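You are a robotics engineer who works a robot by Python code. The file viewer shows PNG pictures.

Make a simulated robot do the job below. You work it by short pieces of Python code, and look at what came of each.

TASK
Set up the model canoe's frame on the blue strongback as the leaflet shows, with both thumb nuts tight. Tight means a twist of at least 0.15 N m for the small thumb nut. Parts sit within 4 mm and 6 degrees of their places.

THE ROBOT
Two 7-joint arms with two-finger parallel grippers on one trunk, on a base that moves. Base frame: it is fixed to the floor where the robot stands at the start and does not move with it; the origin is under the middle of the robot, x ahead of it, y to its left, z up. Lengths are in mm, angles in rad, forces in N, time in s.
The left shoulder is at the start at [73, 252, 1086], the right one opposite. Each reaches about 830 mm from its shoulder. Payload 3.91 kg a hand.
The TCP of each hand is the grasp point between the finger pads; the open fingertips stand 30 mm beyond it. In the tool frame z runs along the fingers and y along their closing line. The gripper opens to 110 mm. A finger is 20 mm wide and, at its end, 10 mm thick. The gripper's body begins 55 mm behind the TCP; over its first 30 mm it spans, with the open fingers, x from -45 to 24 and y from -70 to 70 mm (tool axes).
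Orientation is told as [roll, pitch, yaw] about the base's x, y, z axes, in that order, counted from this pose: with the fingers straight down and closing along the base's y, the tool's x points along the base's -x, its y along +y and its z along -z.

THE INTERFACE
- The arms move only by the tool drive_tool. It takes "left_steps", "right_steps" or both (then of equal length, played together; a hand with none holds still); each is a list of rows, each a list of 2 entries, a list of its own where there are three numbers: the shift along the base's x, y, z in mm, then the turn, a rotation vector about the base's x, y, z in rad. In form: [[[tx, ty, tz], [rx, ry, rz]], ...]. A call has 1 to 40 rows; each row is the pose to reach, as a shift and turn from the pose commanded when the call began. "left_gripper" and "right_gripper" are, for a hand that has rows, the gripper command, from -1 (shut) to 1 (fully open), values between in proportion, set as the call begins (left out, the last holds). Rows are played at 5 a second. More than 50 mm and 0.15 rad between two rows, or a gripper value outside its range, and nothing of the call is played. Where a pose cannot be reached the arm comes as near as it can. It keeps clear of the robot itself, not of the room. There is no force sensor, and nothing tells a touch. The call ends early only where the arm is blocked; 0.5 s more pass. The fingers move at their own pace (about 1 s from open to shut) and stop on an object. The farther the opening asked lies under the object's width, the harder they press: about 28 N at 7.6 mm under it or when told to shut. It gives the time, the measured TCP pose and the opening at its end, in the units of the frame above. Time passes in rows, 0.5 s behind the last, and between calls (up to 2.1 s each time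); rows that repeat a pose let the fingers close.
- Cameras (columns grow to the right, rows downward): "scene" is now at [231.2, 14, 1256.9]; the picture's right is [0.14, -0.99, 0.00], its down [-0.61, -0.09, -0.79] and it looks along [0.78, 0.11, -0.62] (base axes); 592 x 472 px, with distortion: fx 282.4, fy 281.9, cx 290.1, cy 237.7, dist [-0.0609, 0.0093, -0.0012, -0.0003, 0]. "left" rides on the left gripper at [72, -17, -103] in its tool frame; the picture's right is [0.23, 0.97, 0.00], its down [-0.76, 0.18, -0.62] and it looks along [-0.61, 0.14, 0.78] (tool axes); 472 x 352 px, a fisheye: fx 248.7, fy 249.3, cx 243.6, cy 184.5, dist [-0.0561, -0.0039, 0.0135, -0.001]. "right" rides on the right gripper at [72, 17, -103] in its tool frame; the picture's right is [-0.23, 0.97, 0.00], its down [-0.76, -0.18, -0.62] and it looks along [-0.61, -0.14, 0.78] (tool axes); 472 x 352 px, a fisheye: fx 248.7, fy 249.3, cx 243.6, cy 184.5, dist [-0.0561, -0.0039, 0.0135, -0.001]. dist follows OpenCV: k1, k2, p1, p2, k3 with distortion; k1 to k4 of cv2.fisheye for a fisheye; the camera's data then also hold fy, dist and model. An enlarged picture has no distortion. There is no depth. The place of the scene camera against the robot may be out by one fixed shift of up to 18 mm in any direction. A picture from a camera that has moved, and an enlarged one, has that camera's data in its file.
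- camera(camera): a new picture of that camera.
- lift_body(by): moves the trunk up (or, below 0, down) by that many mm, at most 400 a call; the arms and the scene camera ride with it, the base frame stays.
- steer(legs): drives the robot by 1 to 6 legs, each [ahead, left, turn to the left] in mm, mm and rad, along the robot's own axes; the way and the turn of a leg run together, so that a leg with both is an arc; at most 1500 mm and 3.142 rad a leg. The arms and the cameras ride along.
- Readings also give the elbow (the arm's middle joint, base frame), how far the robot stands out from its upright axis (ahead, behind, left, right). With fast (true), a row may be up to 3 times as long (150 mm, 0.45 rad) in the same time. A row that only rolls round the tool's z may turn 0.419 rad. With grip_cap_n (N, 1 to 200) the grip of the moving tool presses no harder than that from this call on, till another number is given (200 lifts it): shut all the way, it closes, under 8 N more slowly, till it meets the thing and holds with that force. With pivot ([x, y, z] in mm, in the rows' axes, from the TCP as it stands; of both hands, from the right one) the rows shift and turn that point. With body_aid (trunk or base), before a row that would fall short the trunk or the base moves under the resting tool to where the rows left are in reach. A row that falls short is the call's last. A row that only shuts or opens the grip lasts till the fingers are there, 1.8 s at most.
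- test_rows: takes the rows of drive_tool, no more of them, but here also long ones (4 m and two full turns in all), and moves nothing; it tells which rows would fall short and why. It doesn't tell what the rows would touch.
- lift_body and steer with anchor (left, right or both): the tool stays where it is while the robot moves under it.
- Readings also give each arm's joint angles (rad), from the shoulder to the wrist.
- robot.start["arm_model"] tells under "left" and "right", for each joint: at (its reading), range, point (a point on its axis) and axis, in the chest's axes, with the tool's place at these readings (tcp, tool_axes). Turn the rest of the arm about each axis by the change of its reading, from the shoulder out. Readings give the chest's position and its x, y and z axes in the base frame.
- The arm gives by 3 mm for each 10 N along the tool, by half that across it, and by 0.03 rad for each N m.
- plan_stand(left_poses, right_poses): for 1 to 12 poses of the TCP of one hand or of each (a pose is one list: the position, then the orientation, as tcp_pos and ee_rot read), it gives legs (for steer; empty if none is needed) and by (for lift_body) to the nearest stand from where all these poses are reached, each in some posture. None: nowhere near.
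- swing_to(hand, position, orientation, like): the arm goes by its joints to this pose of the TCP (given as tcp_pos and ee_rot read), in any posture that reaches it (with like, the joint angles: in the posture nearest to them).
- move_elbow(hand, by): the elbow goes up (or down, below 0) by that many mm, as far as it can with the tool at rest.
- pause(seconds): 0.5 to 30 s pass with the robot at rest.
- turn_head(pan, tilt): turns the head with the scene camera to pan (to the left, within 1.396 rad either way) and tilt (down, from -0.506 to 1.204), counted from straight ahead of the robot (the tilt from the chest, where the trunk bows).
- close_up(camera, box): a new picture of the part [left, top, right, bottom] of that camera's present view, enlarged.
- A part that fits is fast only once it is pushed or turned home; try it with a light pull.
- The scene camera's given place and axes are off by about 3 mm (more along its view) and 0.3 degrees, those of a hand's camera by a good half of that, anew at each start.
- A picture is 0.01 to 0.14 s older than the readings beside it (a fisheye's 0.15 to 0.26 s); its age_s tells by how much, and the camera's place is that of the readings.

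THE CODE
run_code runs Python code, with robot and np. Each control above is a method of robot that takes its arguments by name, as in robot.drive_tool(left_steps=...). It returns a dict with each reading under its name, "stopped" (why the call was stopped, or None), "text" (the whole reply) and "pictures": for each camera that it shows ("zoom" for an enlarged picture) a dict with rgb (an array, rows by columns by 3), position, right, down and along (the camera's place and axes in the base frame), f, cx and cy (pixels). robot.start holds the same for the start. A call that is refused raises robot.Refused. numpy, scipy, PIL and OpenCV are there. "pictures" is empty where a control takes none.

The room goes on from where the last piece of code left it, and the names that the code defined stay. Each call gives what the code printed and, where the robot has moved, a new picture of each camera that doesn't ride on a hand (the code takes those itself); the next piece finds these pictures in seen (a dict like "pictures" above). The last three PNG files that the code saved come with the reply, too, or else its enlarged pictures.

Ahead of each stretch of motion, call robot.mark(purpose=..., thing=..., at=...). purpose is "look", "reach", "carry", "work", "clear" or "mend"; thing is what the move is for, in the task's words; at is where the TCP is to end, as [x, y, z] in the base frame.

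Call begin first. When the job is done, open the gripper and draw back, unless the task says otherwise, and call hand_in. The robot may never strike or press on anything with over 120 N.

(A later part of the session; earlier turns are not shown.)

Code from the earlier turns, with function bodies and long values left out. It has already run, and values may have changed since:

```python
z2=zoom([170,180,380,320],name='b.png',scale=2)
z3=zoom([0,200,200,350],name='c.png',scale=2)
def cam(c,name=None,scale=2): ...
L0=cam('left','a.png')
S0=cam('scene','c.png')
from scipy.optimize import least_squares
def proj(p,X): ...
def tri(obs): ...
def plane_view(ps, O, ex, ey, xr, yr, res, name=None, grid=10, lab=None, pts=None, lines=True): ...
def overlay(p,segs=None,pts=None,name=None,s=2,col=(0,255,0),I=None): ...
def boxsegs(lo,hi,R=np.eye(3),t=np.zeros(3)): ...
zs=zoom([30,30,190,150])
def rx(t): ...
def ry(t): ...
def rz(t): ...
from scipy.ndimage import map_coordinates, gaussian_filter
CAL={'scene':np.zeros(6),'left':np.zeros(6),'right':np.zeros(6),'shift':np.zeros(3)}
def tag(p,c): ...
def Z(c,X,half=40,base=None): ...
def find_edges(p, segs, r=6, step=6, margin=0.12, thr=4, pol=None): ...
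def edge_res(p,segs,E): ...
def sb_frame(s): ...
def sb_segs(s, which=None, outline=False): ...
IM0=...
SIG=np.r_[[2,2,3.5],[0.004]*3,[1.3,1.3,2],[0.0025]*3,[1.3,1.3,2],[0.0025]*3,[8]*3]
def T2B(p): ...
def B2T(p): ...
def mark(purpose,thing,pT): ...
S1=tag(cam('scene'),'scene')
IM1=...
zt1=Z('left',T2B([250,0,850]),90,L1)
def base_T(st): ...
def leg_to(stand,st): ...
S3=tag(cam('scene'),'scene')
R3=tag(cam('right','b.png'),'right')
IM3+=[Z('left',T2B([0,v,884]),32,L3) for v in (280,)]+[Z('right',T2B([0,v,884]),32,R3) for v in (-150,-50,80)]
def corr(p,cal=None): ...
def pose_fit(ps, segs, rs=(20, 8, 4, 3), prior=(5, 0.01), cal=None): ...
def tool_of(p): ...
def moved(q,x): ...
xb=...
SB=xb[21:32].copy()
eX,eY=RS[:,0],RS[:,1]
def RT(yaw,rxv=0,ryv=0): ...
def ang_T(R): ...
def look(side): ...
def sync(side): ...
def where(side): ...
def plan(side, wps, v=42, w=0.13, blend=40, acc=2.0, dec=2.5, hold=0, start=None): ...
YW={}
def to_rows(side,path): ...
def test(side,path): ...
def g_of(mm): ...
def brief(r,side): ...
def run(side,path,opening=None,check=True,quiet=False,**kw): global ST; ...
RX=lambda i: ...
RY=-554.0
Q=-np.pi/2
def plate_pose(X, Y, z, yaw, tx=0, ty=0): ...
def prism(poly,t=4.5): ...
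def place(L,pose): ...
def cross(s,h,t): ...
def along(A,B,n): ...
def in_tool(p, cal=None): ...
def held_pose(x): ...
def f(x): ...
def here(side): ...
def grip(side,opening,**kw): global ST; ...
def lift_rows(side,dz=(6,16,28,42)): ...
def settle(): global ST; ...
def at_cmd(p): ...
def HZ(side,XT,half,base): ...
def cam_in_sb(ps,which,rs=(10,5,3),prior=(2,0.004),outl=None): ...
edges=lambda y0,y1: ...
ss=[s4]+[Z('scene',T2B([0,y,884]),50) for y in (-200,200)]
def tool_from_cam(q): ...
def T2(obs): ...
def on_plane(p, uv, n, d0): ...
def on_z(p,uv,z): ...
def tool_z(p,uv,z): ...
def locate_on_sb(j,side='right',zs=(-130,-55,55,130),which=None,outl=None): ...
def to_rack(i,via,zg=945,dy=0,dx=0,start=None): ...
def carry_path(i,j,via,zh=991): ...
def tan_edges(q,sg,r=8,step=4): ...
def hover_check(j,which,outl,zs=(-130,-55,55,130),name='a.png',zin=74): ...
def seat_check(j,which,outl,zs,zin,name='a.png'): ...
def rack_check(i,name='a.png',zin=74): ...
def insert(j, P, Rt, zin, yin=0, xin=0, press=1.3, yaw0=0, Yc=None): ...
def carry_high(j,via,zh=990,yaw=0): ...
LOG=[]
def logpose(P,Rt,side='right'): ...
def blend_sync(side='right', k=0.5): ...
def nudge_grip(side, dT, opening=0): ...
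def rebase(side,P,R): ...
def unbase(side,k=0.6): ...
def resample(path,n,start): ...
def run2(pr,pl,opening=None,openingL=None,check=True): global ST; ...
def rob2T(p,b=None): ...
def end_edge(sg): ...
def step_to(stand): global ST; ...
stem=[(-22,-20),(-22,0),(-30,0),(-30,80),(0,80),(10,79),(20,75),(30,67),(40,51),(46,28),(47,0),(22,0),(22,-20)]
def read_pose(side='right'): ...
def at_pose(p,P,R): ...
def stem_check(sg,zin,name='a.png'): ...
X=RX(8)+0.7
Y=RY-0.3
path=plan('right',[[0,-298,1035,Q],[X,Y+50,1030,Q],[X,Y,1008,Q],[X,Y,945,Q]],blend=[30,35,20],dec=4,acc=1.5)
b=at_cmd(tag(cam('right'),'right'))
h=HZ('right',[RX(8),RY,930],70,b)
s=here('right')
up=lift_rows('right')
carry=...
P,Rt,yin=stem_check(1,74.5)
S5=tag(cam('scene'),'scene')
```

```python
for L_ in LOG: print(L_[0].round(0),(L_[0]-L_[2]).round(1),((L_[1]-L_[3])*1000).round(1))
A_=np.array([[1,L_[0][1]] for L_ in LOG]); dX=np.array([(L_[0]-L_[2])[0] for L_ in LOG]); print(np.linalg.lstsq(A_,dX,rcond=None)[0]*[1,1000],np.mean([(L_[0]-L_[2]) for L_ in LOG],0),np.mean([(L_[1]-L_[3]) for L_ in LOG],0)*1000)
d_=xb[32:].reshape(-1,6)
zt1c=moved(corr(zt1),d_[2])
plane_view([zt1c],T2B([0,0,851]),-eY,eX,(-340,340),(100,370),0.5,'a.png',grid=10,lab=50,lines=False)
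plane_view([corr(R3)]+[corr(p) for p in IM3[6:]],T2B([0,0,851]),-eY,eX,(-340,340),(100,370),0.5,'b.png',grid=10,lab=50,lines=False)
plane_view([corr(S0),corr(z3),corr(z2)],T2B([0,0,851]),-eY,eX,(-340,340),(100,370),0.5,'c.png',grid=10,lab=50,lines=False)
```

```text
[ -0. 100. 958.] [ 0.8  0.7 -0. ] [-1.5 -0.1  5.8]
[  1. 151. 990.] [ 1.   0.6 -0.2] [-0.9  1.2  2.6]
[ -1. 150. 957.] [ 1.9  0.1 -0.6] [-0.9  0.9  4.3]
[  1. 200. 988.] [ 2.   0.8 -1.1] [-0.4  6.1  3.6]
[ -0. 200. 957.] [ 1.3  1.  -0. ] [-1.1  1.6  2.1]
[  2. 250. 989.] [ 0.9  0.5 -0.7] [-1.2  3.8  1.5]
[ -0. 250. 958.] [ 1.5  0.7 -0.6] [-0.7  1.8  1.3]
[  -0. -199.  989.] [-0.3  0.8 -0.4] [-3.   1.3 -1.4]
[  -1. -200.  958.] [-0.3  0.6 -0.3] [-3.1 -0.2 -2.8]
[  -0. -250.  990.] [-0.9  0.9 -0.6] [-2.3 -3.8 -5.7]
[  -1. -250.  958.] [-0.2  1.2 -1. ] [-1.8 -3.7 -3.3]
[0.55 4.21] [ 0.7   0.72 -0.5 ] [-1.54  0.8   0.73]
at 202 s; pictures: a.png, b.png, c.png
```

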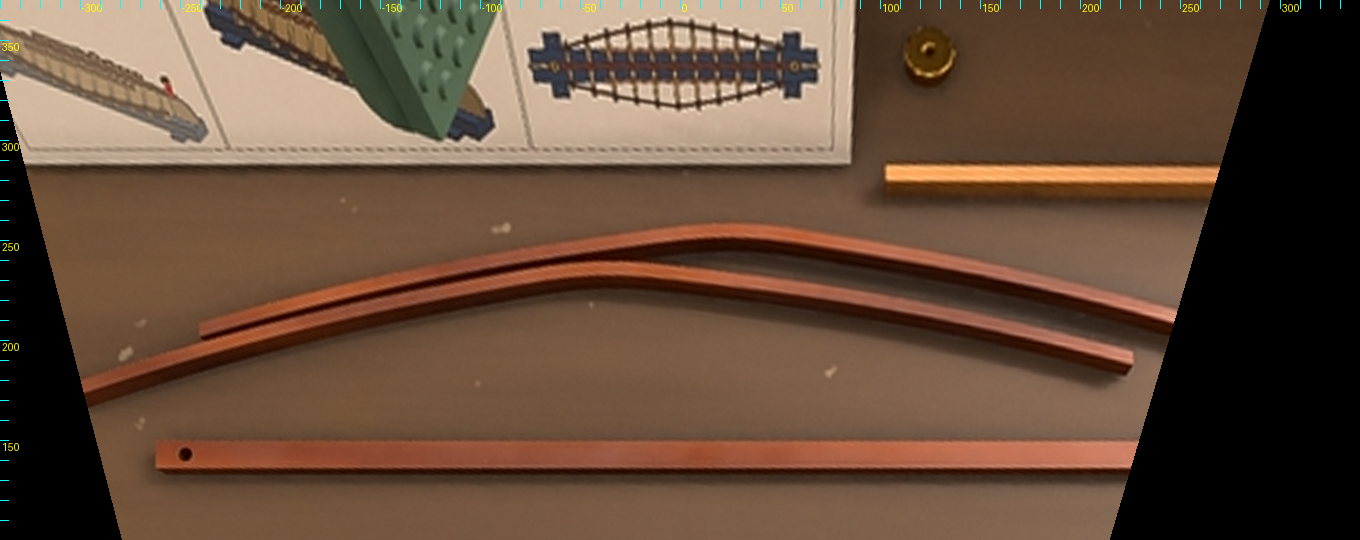

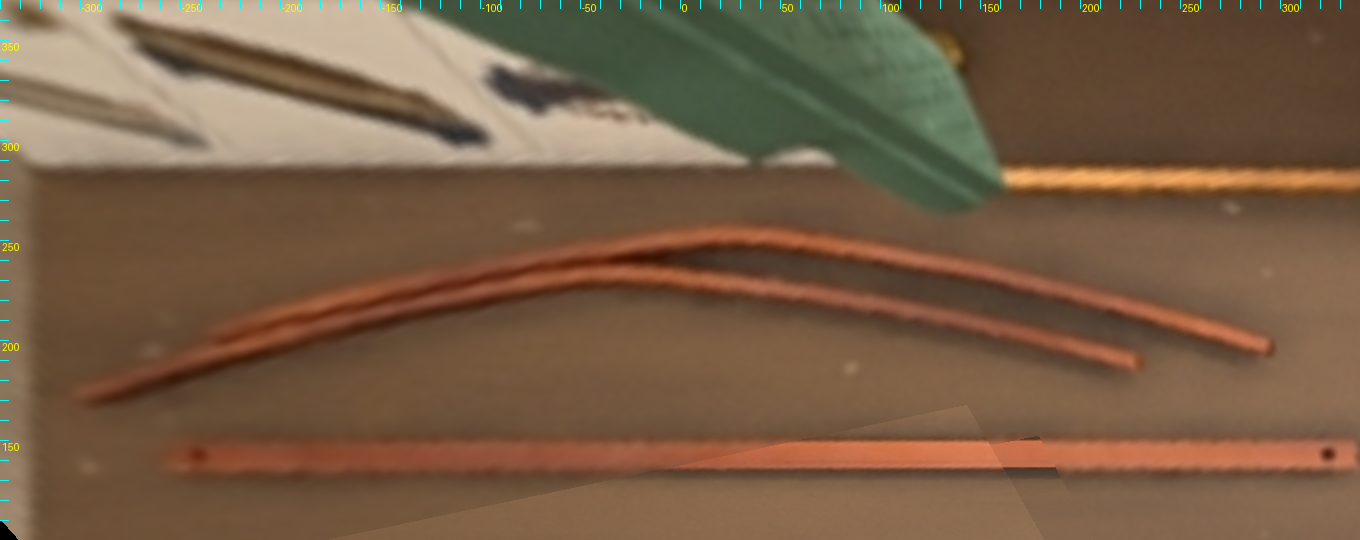

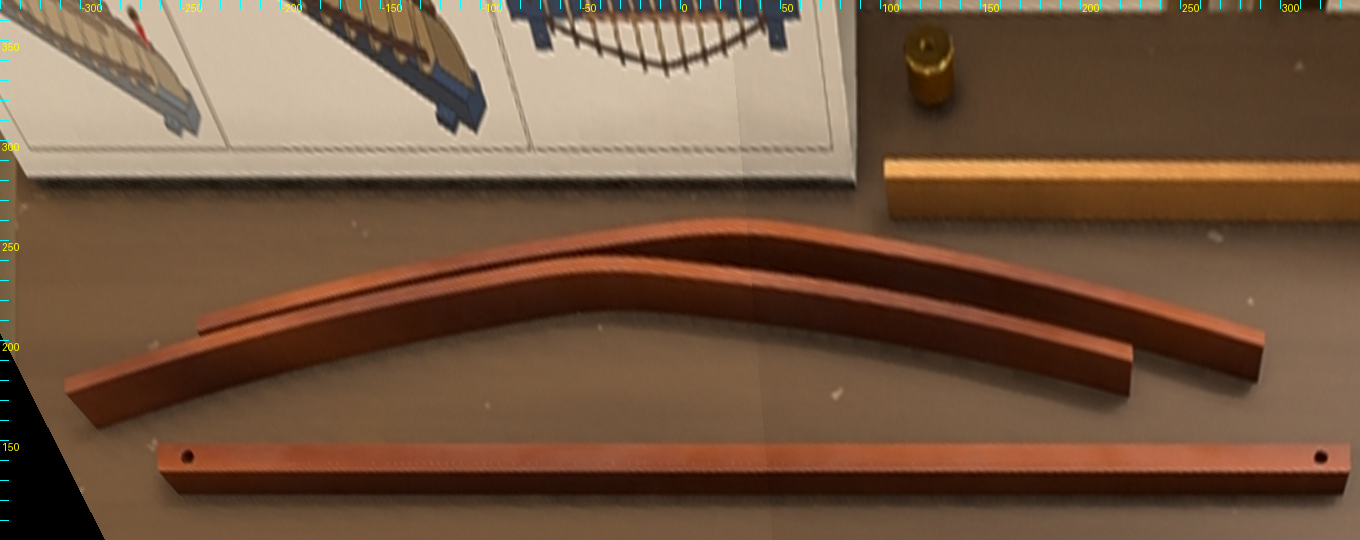

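```python
# leaflet corners: start scene, raised scene, stand M scene
def Tn(obs):
    X,e=tri([(corr(p),uv) for p,uv in obs]); return B2T(X),np.round(e,1)
print('top right',*Tn([(S0,(158.5,94.5)),(S1,(200,146)),(S3,(344.5,159.5))]))
print('top left',*Tn([(S1,(58,161)),(S3,(188,148))]))
print('bottom right',*Tn([(S0,(192.5,211)),(S1,(215.5,239)),(S3,(332,275))]))
print('bottom left',*Tn([(S0,(20.5,234)),(S1,(82,257.5)),(S3,(185,255))]))
sg=Z('scene',T2B([0,298,1060]),50,S5)
P,Rt=read_pose()
sgs=boxsegs([-45,-70,-85],[24,70,-55],Rt,P)+boxsegs([-45,-60,-125],[24,60,-85],Rt,P)
overlay(corr(sg),sgs,name='a.png')
l6=tag(cam('left'),'left'); print(B2T(l6['position']),proj(l6,T2B([0,298,1060])))
zs_=corr(zs); tL,RL=tool_of(L0)
plane_view([corr(S0),zs_],tL+RL@[16,0,0],-RL[:,1],-RL[:,2],(-110,110),(-40,150),0.22,'b.png',grid=10,lines=True)
```

```text
top right [ 387.29  -78.45 1122.22] [18.8 10.1 10.6]
top left [ 440.07  331.54 1105.31] [0.3 0.3]
bottom right [291.16 -87.86 844.  ] [0.6 2.7 3.3]
bottom left [281.02 324.3  854.65] [2.4 3.7 2. ]
[-417.22  456.36 1233.2 ] [[-25.79 165.98]]
at 202 s; pictures: a.png, b.png
```

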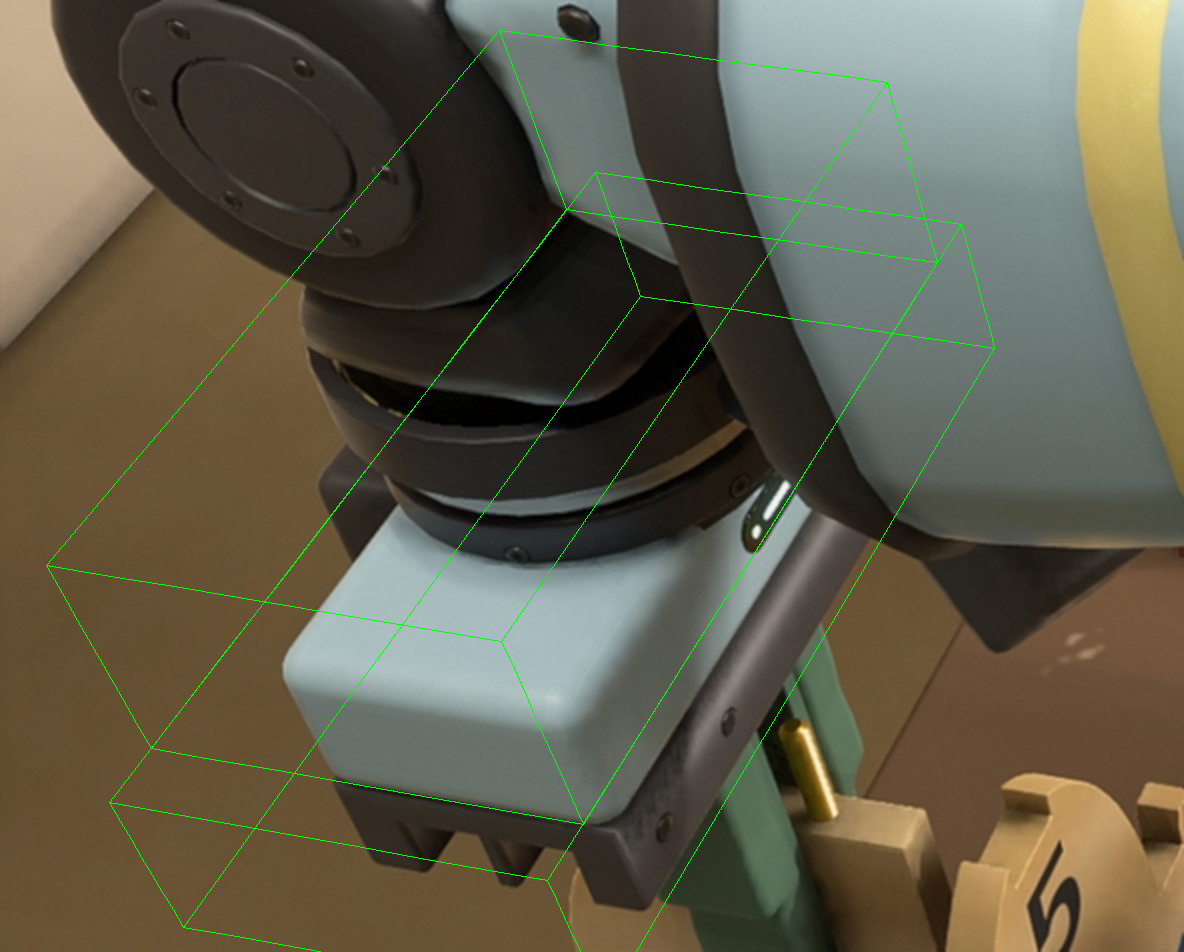

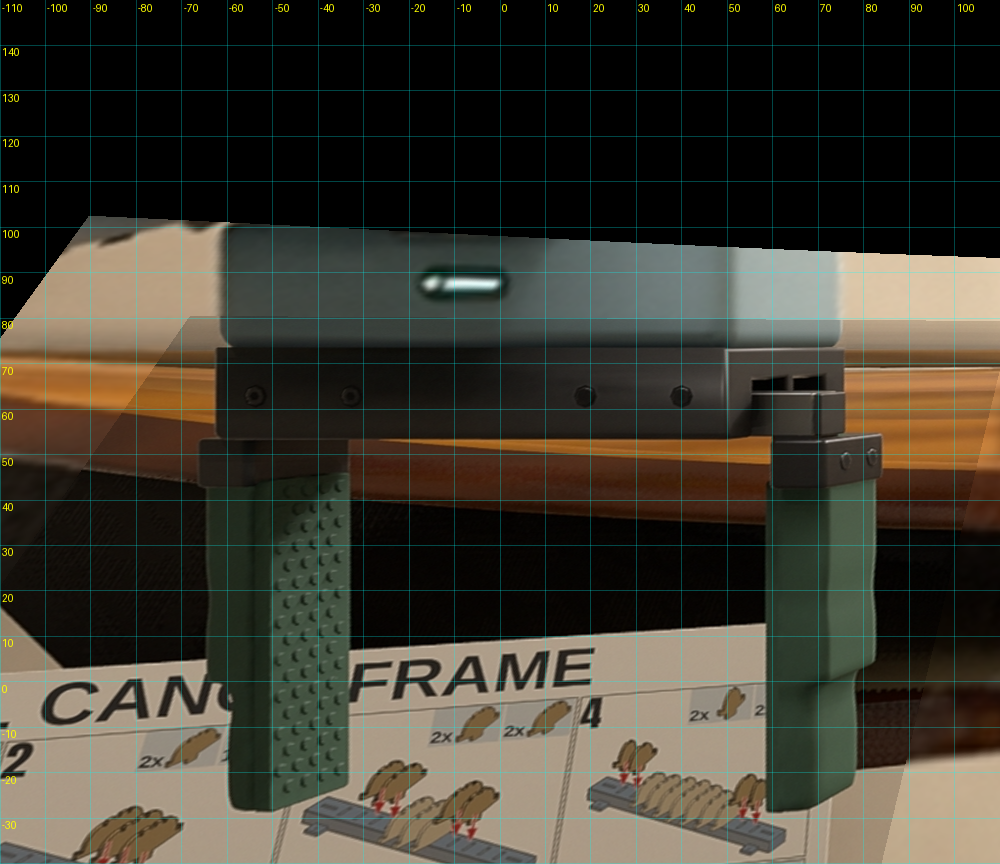

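```python
SB_old=SB.copy(); SB[:2]=T2B([-0.55,-0.72,0])[:2]; SB[2]+=0.3; SB[3]+=0.003; YAW=SB[3]; O,RS=sb_frame(SB); eX,eY=RS[:,0],RS[:,1]; zt=SB[2]
for s in YW: YW[s]-=0.003
sgA=sb_segs(SB,outline=True)
sc_imgs=IM0[7:]+IM1[5:]+IM3[:5]+ss[1:]
sc_segs=[sgA]*(len(sc_imgs)-2)+[np.r_[sb_segs(SB,which=[-6,-5,-4,-3,-2,3,4,5,6]),T2B(np.array(edges(-330,-80)+edges(150,330)).reshape(-1,3)).reshape(-1,2,3)]]*2
x=np.r_[CAL['scene'],CAL['shift']]
for r in (8,4,3):
    mk=lambda x:{'scene':x[:6],'shift':x[6:]}
    Es=[find_edges(corr(p,mk(x)),sg,r=r) for p,sg in zip(sc_imgs,sc_segs)]
    f=lambda x:np.concatenate([x/np.r_[SIG[:6],SIG[18:]]]+[edge_res(corr(p,mk(x)),sg,E)/1.0 for p,sg,E in zip(sc_imgs,sc_segs,Es)])
    s=least_squares(f,x,loss='soft_l1',x_scale=np.r_[SIG[:6],SIG[18:]]); x=s.x
print(x[:3],np.degrees(x[3:6]),x[6:],np.median(np.abs(s.fun)))
for p,sg,E in zip(sc_imgs,sc_segs,Es): print(round(float(np.median(np.abs(edge_res(corr(p,mk(x)),sg,E)))),2),end=' ')
CAL['scene']=x[:6].copy(); CAL['shift']=x[6:].copy()
# left camera poses refit on the new frame
xL1,_,e=pose_fit(IM1[:5],sgA,rs=(10,5,3),prior=(2,0.002)); print('\nL1',xL1,e)
zt1c=moved(corr(zt1),xL1)
sB=[Z('scene',T2B([0,y,884]),50,S5) for y in (250,80)]
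overlay(corr(sB[0]),T2B(np.array(edges(-340,340)+end_edge(1)).reshape(-1,3)).reshape(-1,2,3),name='a.png')
plane_view([zt1c],T2B([0,0,853.3]),-eY,eX,(-130,130),(215,275),0.2,'b.png',grid=5,lab=10,lines=True)
plane_view([corr(z3),corr(z2)],T2B([0,0,853.3]),-eY,eX,(-130,130),(215,275),0.2,'c.png',grid=5,lab=10,lines=True)
```

```text
[-0.06 -0.68  1.52] [-0.15  0.27 -0.01] [-4.18 -4.9  -8.32] 0.1905973487986477
0.3 0.13 0.16 0.24 0.16 0.27 0.29 0.24 0.19 0.16 0.14 0.14 0.14 0.25 0.18 
L1 [-0.82 -1.31 -3.09  0.    0.    0.01] 0.12624120211731882
at 202 s; pictures: a.png, b.png, c.png
```

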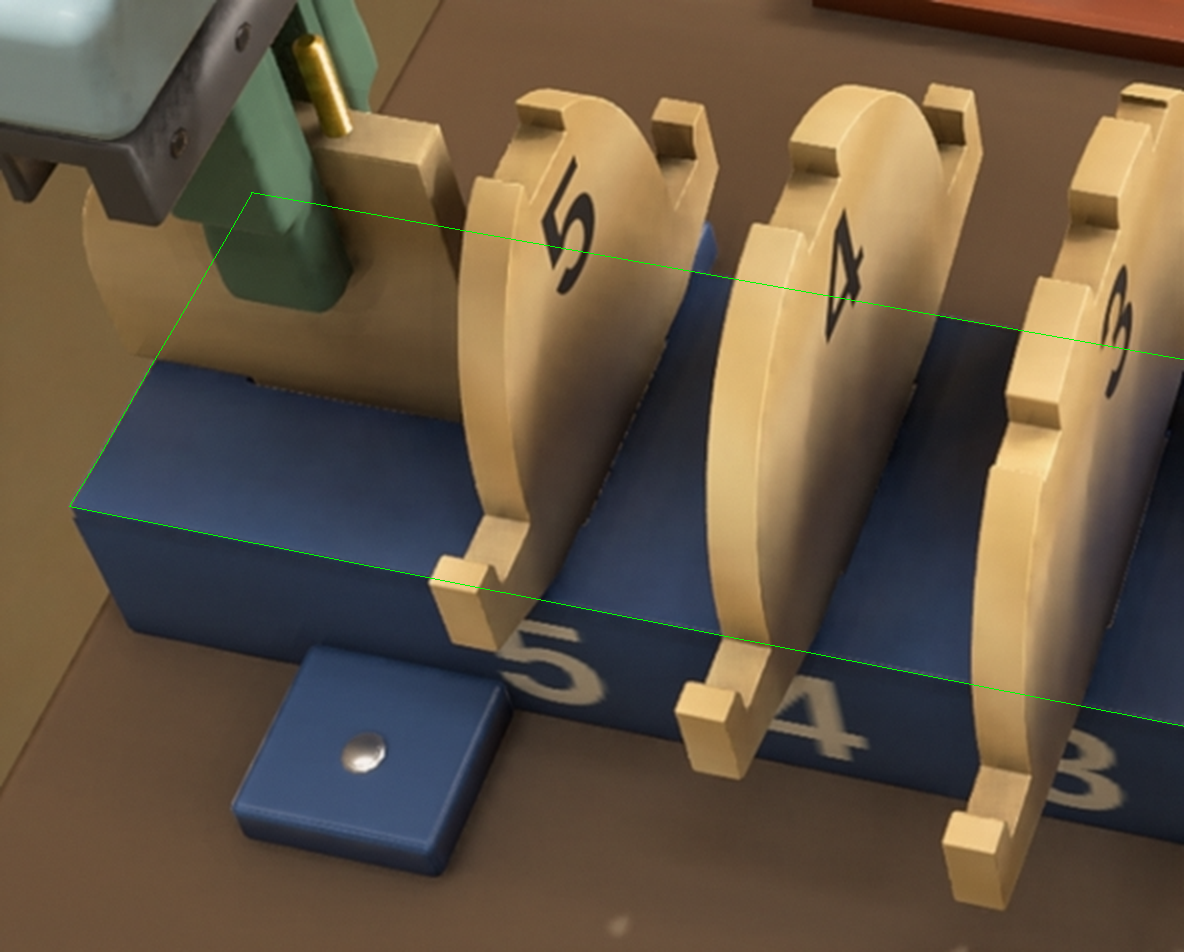

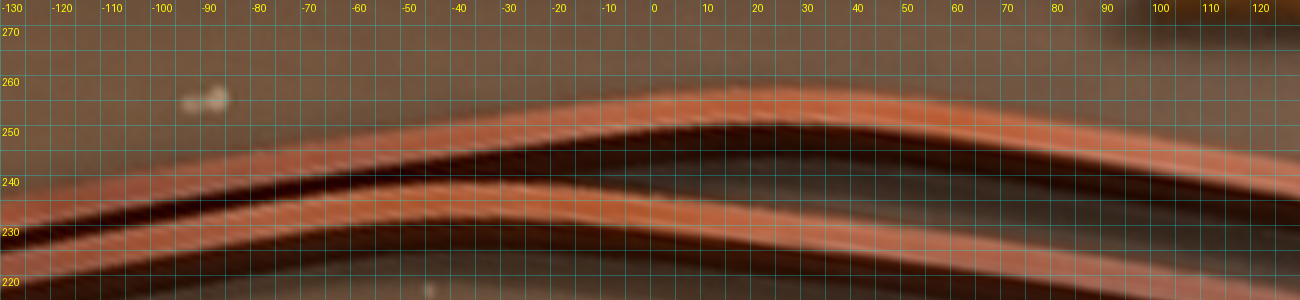

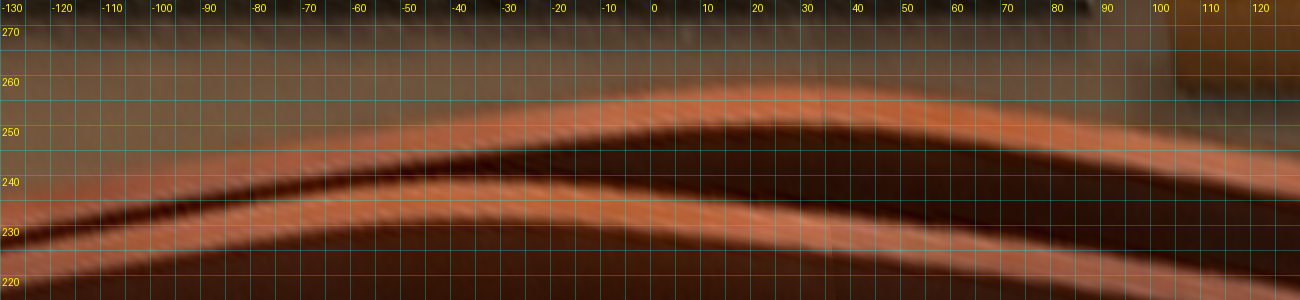

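```python
from scipy.interpolate import CubicSpline
KN=np.array([0,15,30,50,100,150,200,266.])
def gshape(f): return CubicSpline(KN,np.r_[0,f],bc_type=((1,0),(2,0)))
def gcurve(f,off,S):
    # points (x outward, y along) of a line off mm outside the centre line
    c=gshape(f); a=np.abs(S); x=-c(a); dx=-c(a,1)*np.sign(S); n=np.stack([np.ones_like(dx),-dx],1)/np.hypot(1,dx)[:,None]
    return np.stack([x,S],1)+off*n
GS=np.linspace(-1,1,43)
def gsegs(f,L,pose,offs=(-3.5,3.5),dz=0,ends=True,smin=-1,smax=1):
    # pose: X,Y,z(top),yaw,rx,ry in T
    R=rx(pose[4])@ry(pose[5])@rz(pose[3]); out=[]; S=GS[(GS>=smin-1e-9)&(GS<=smax+1e-9)]*L
    for o in offs:
        p=gcurve(f,o,S); p=np.c_[p,np.full(len(p),dz)]@R.T+pose[:3]; out+=list(zip(p[:-1],p[1:]))
    if ends:
        for e in (-L,L):
            p=np.vstack([gcurve(f,o,np.array([e])) for o in (-3.5,3.5)]); p=np.c_[p,np.full(2,dz)]@R.T+pose[:3]; out.append((p[0],p[1]))
    return T2B(np.array(out).reshape(-1,3)).reshape(-1,2,3)
GF=np.array([0.5,1.9,4.4,12.5,22,33.5,53]); GL=266.
G1=np.array([235.1,40.5,853.3,0.02,0,0]); G2=np.array([253.8,-26,853.3,0.01,0,0])
gi=[zt1c,corr(z2),corr(z3)]
for p in gi: p['g']=gaussian_filter(p['rgb'].astype(np.float32),(0.6,0.6,0))
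def gmodel(x):
    f=x[:7]; L=x[7]; A=np.r_[x[8:10],x[14],x[10],0,0]; B=np.r_[x[11:13],x[14],x[13],0,0]
    return np.r_[gsegs(f,L,A,offs=(-x[15],)),gsegs(f,L,B,offs=(-x[15],)),gsegs(f,L,B,offs=(x[15],),ends=False)]
x=np.r_[GF,GL,G1[[0,1,3]],G2[[0,1,3]],853.3,3.5]
for r in (3,3,2,2,2):
    Es=[find_edges(p,gmodel(x),r=r,step=4,margin=0.25) for p in gi]
    s=least_squares(lambda x:np.concatenate([edge_res(p,gmodel(x),E)/0.4 for p,E in zip(gi,Es)]),x,loss='cauchy'); x=s.x
print(np.round(x,4).tolist(),np.median(np.abs(s.fun))*0.4,len(s.fun))
GF=x[:7].copy(); GL=x[7]; G1=np.r_[x[8:10],x[14],x[10],0,0]; G2=np.r_[x[11:13],x[14],x[13],0,0]
allg=np.r_[gsegs(GF,GL,G1),gsegs(GF,GL,G2)]
overlay(gi[0],allg,name='a.png'); overlay(gi[1],allg,name='b.png'); overlay(gi[2],allg,name='c.png')
```

```text
[0.5759, 2.1728, 5.0719, 12.9748, 22.8052, 34.5219, 53.0543, 265.2763, 234.8764, 41.0581, 0.0314, 253.8957, -26.7804, -0.0129, 853.3808, 3.4152] 0.08773054475958379 729
at 202 s; pictures: a.png, b.png, c.png
```

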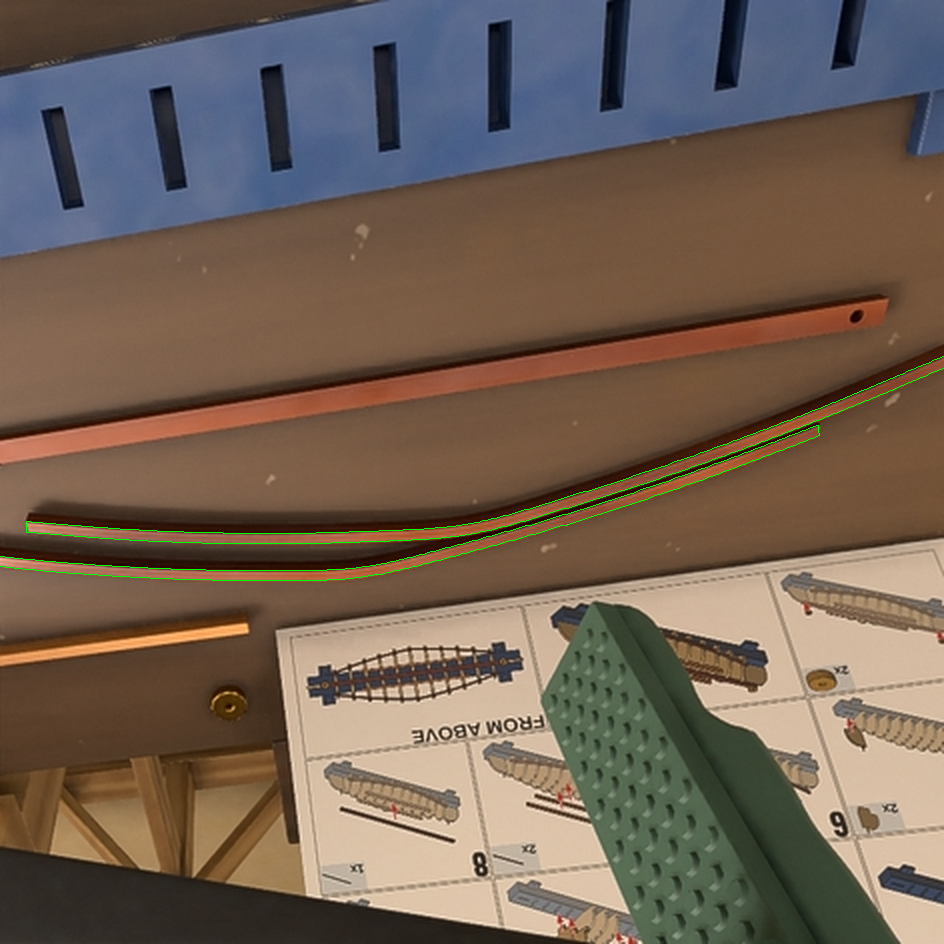

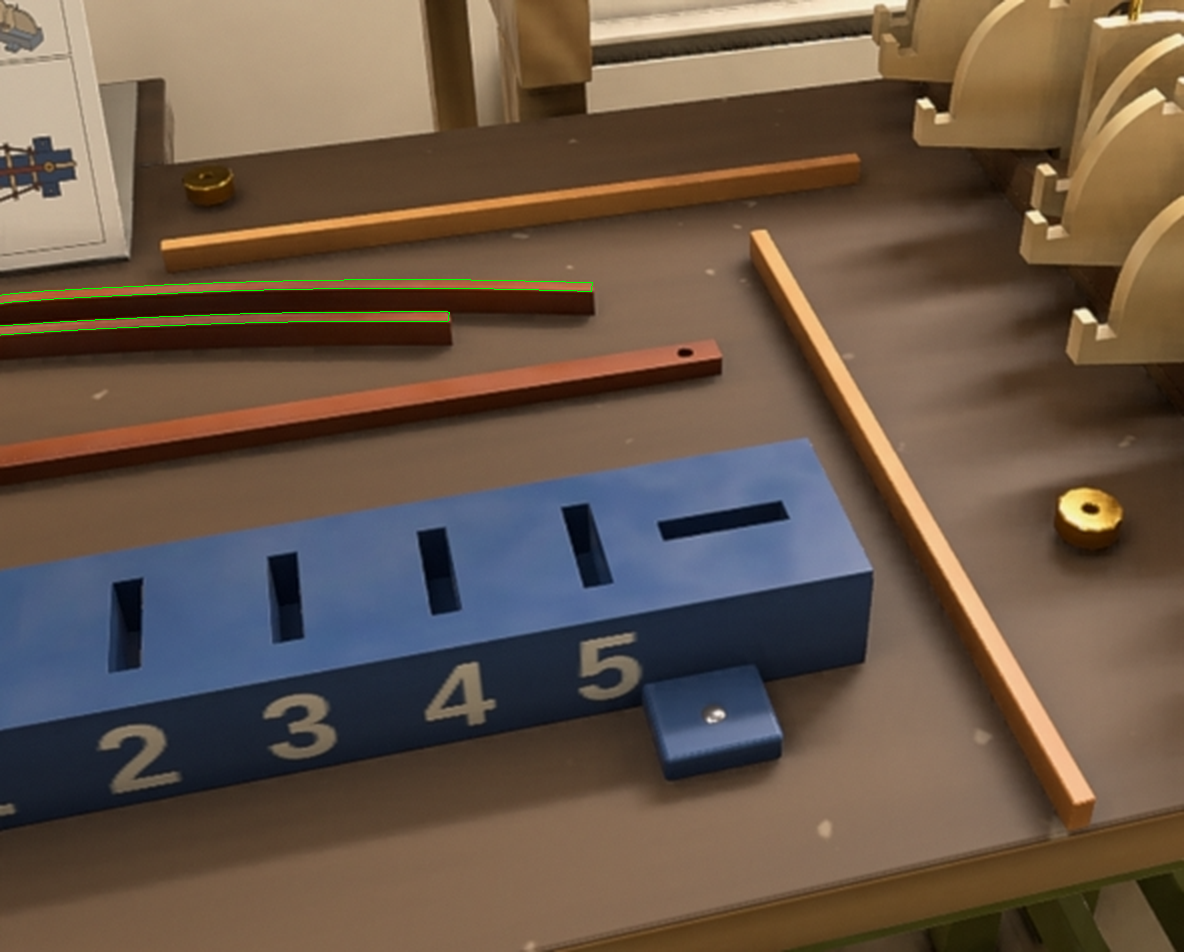

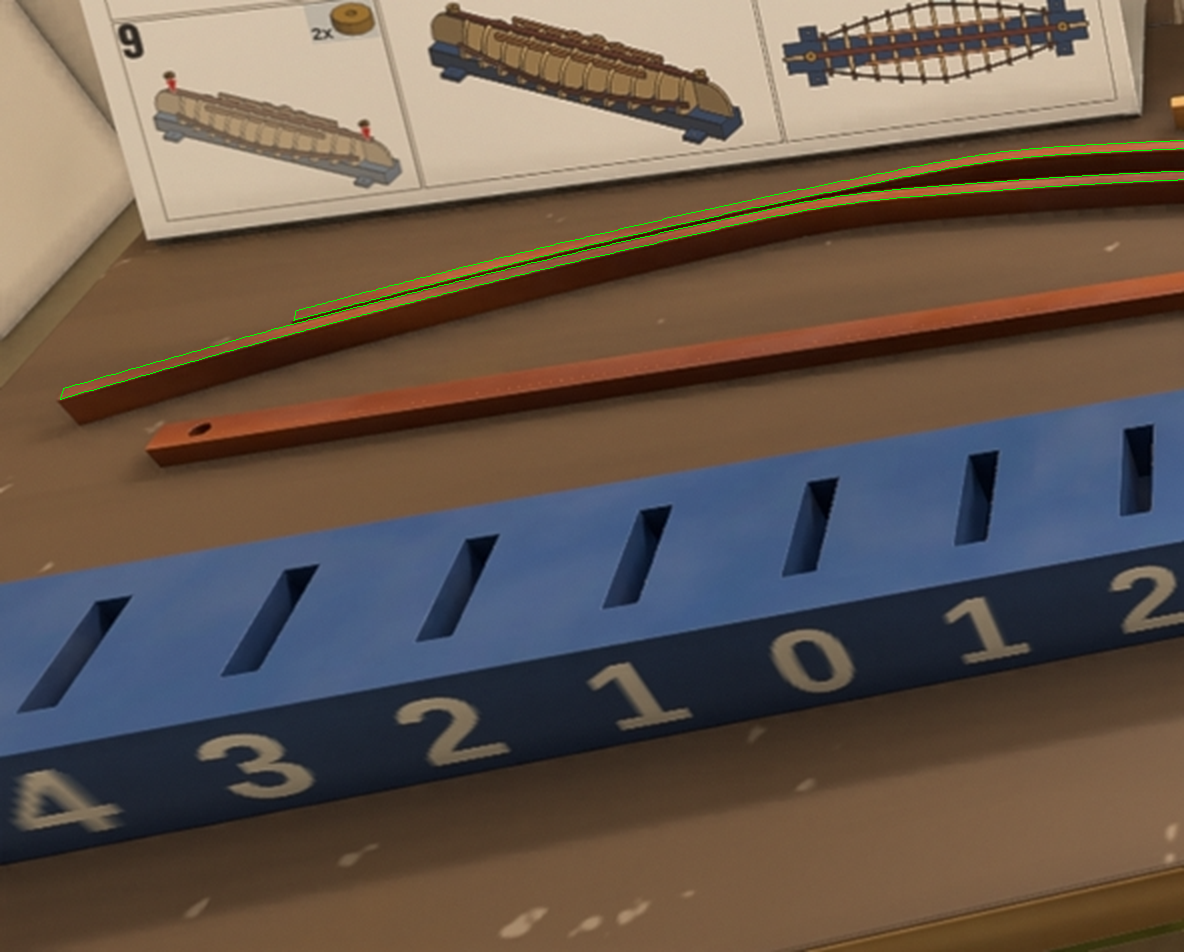

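```python
def g_grip(pose,s,yaw0,dz=17.8):
    # tool pose that grips the gunwale at s; dz: TCP above its top
    c=gshape(GF); p=gcurve(GF,0,np.array([float(s)]))[0]; R=rz(pose[3])
    slope=-c(abs(s),1)*np.sign(s); q=R@[p[0],p[1],dz]+pose[:3]
    return np.array([*q,yaw0+pose[3]-np.arctan(slope),0,0])
mark('clear','stem',[0,298,1030]); grip('right',22); unbase('right',0.8)
gp=g_grip(G2,-25,np.pi/2); print(gp)
mark('reach','gunwale',gp[:3])
up=[np.array([0,298,z,np.pi/2,0,0]) for z in (966,985,1012)]
path=up+plan('right',[[0,298,1040,np.pi/2],[150,90,1035,gp[3]],[gp[0]-3,gp[1]+20,945,gp[3]],[gp[0],gp[1],905,gp[3]],gp],blend=[25,70,30,15],start=up[-1],acc=0,dec=5)
print(np.array(path)[:,:4]); print(test('right',path))
```

```text
t 202.5 stopped None | tcp [ -0.08 297.2  958.2 ] open 22.2 | q [ 1.53 -0.18 -1.53  0.86  1.35 -1.49 -0.08] elbow [ -50.   -7. 1180.] chest z 1251.9
[252.02 -51.76 871.18   1.44   0.     0.  ]
[[   0.    298.    966.      1.57]
 [   0.    298.    985.      1.57]
 [   0.    298.   1012.      1.57]
 [  12.19  281.1  1039.38    1.56]
 [  35.1   249.33 1038.83    1.54]
 [  58.01  217.55 1038.07    1.52]
 [  80.93  185.78 1037.3     1.5 ]
 [ 103.84  154.   1036.54    1.48]
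 [ 126.84  122.4  1034.16    1.46]
 [ 149.88   91.72 1026.37    1.45]
 [ 172.46   62.65 1013.05    1.44]
 [ 194.2    35.65  994.83    1.44]
 [ 215.65    9.28  975.33    1.44]
 [ 236.93  -17.05  955.62    1.44]
 [ 249.68  -38.4   931.09    1.44]
 [ 251.7   -49.66  906.26    1.44]
 [ 252.02  -51.76  886.85    1.44]
 [ 252.02  -51.76  875.1     1.44]
 [ 252.02  -51.76  871.18    1.44]]
every row is in reach
at 203 s; pictures: scene
```

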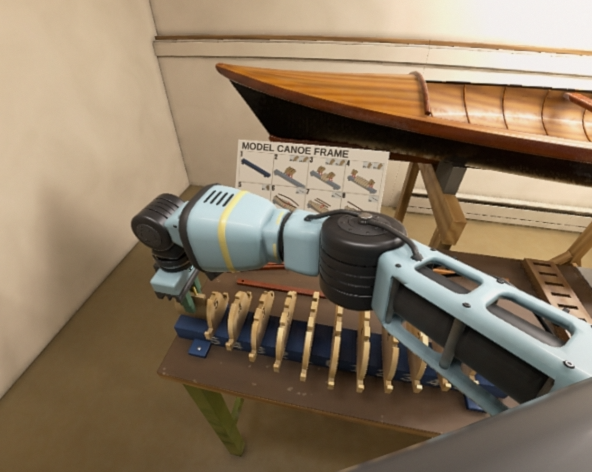

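```python
up=[np.array([0,298,z,np.pi/2,0,0]) for z in (968,992,1024)]
path=up+plan('right',[[0,298,1045,np.pi/2],[150,90,1035,gp[3]],[gp[0]-3,gp[1]+20,945,gp[3]],[gp[0],gp[1],905,gp[3]],gp],blend=[18,70,30,15],start=up[-1],acc=0,dec=5.5)
run('right',path,opening=15); settle()
b=at_cmd(tag(cam('right'),'right')); h=HZ('right',[gp[0],gp[1]-20,850],75,b)
allg=np.r_[gsegs(GF,GL,G1),gsegs(GF,GL,G2)]
overlay(corr(h),allg,name='a.png')
S6=tag(cam('scene'),'scene'); s6=Z('scene',T2B([250,-50,900]),60,S6); overlay(corr(s6),allg,name='b.png')
```

```text
t 206.7 stopped None | tcp [253.41 -51.47 870.9 ] open 15.2 | q [ 1.38  0.57 -1.45  0.9   1.38 -1.31 -0.66] elbow [  22. -241. 1146.] chest z 1251.9
at 207 s; pictures: scene, a.png, b.png
```

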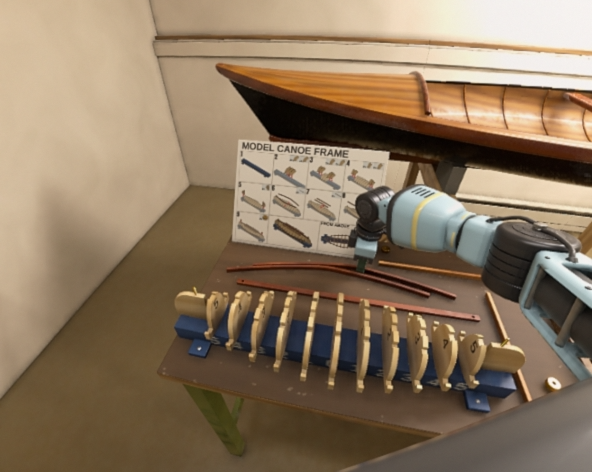

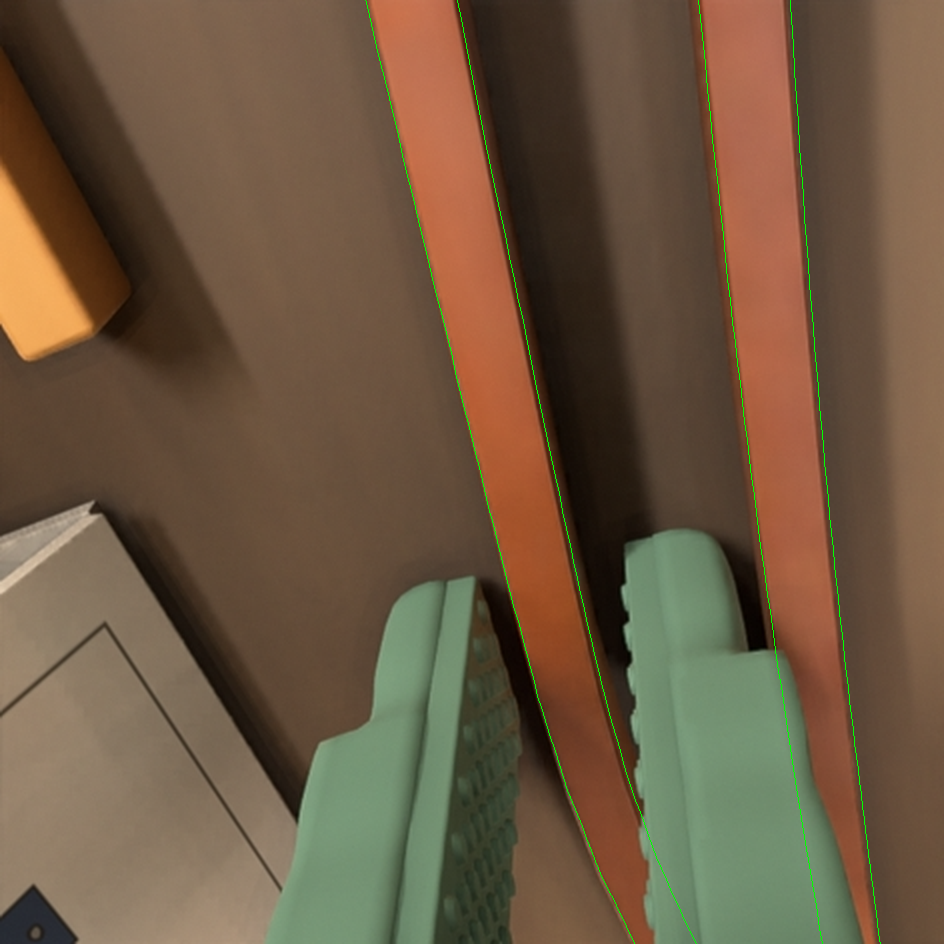

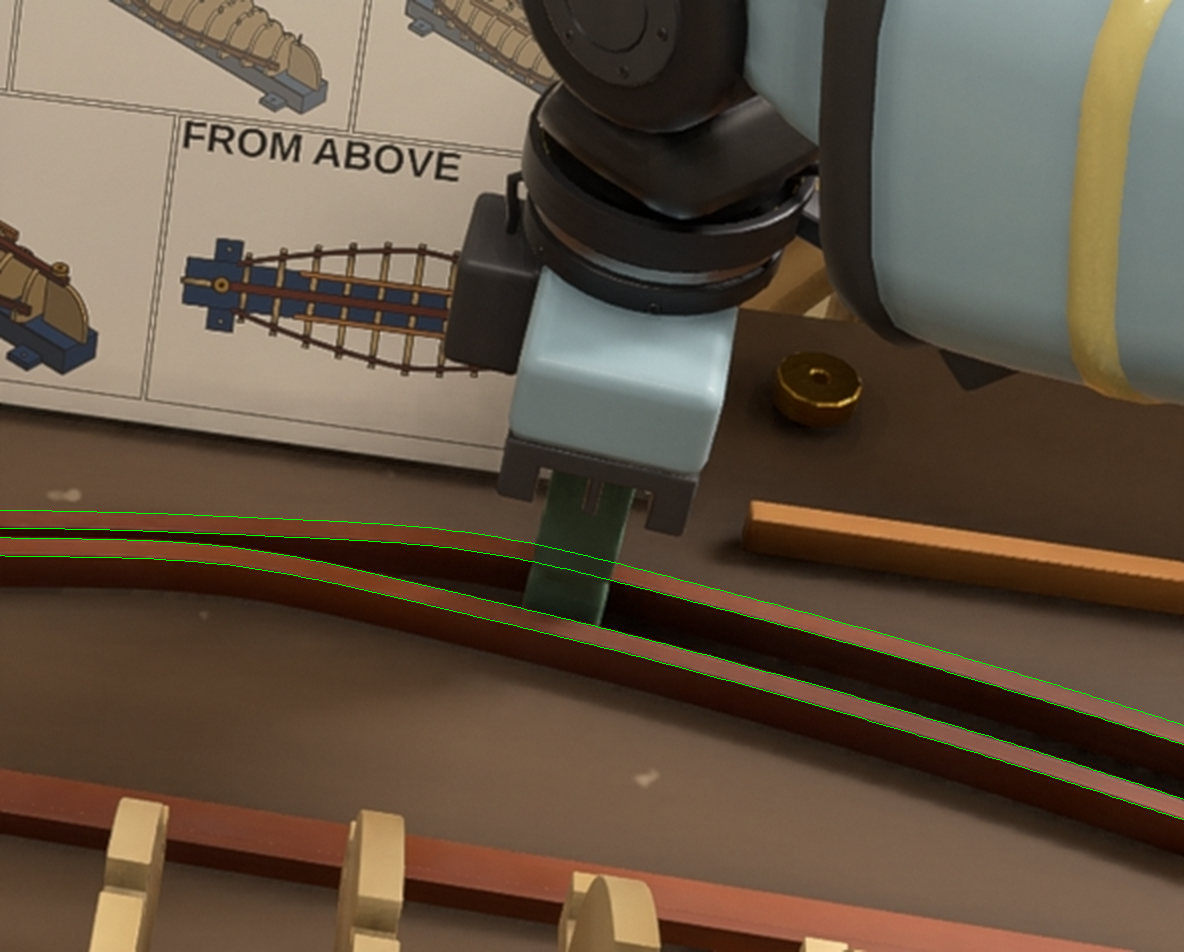

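```python
FS=[Z('scene',T2B([0,y,920]),50,S6) for y in (230,80,-70,-220)]
X0g=88.07; cg=gshape(GF)
def hook_segs(sides=(-1,1)):
    L=[]
    for j in range(-5,6):
        xc=X0g-cg(abs(50*j))
        for sd in sides:
            poly=[(sd*(xc-5.5),22),(sd*(xc+5.5),22),(sd*(xc+5.5),31),(sd*(xc+11.5),31)]
            L.append(place(prism(poly,4.3),plate_pose(0,50*j,zt,0)))
    return np.concatenate(L)
HS=hook_segs()
for p,n in zip(FS[:3],'abc'): overlay(corr(p),np.r_[HS,T2B(np.array(edges(-340,340)).reshape(-1,3)).reshape(-1,2,3)],name=n+'.png')
```

```text
at 207 s; pictures: a.png, b.png, c.png
```

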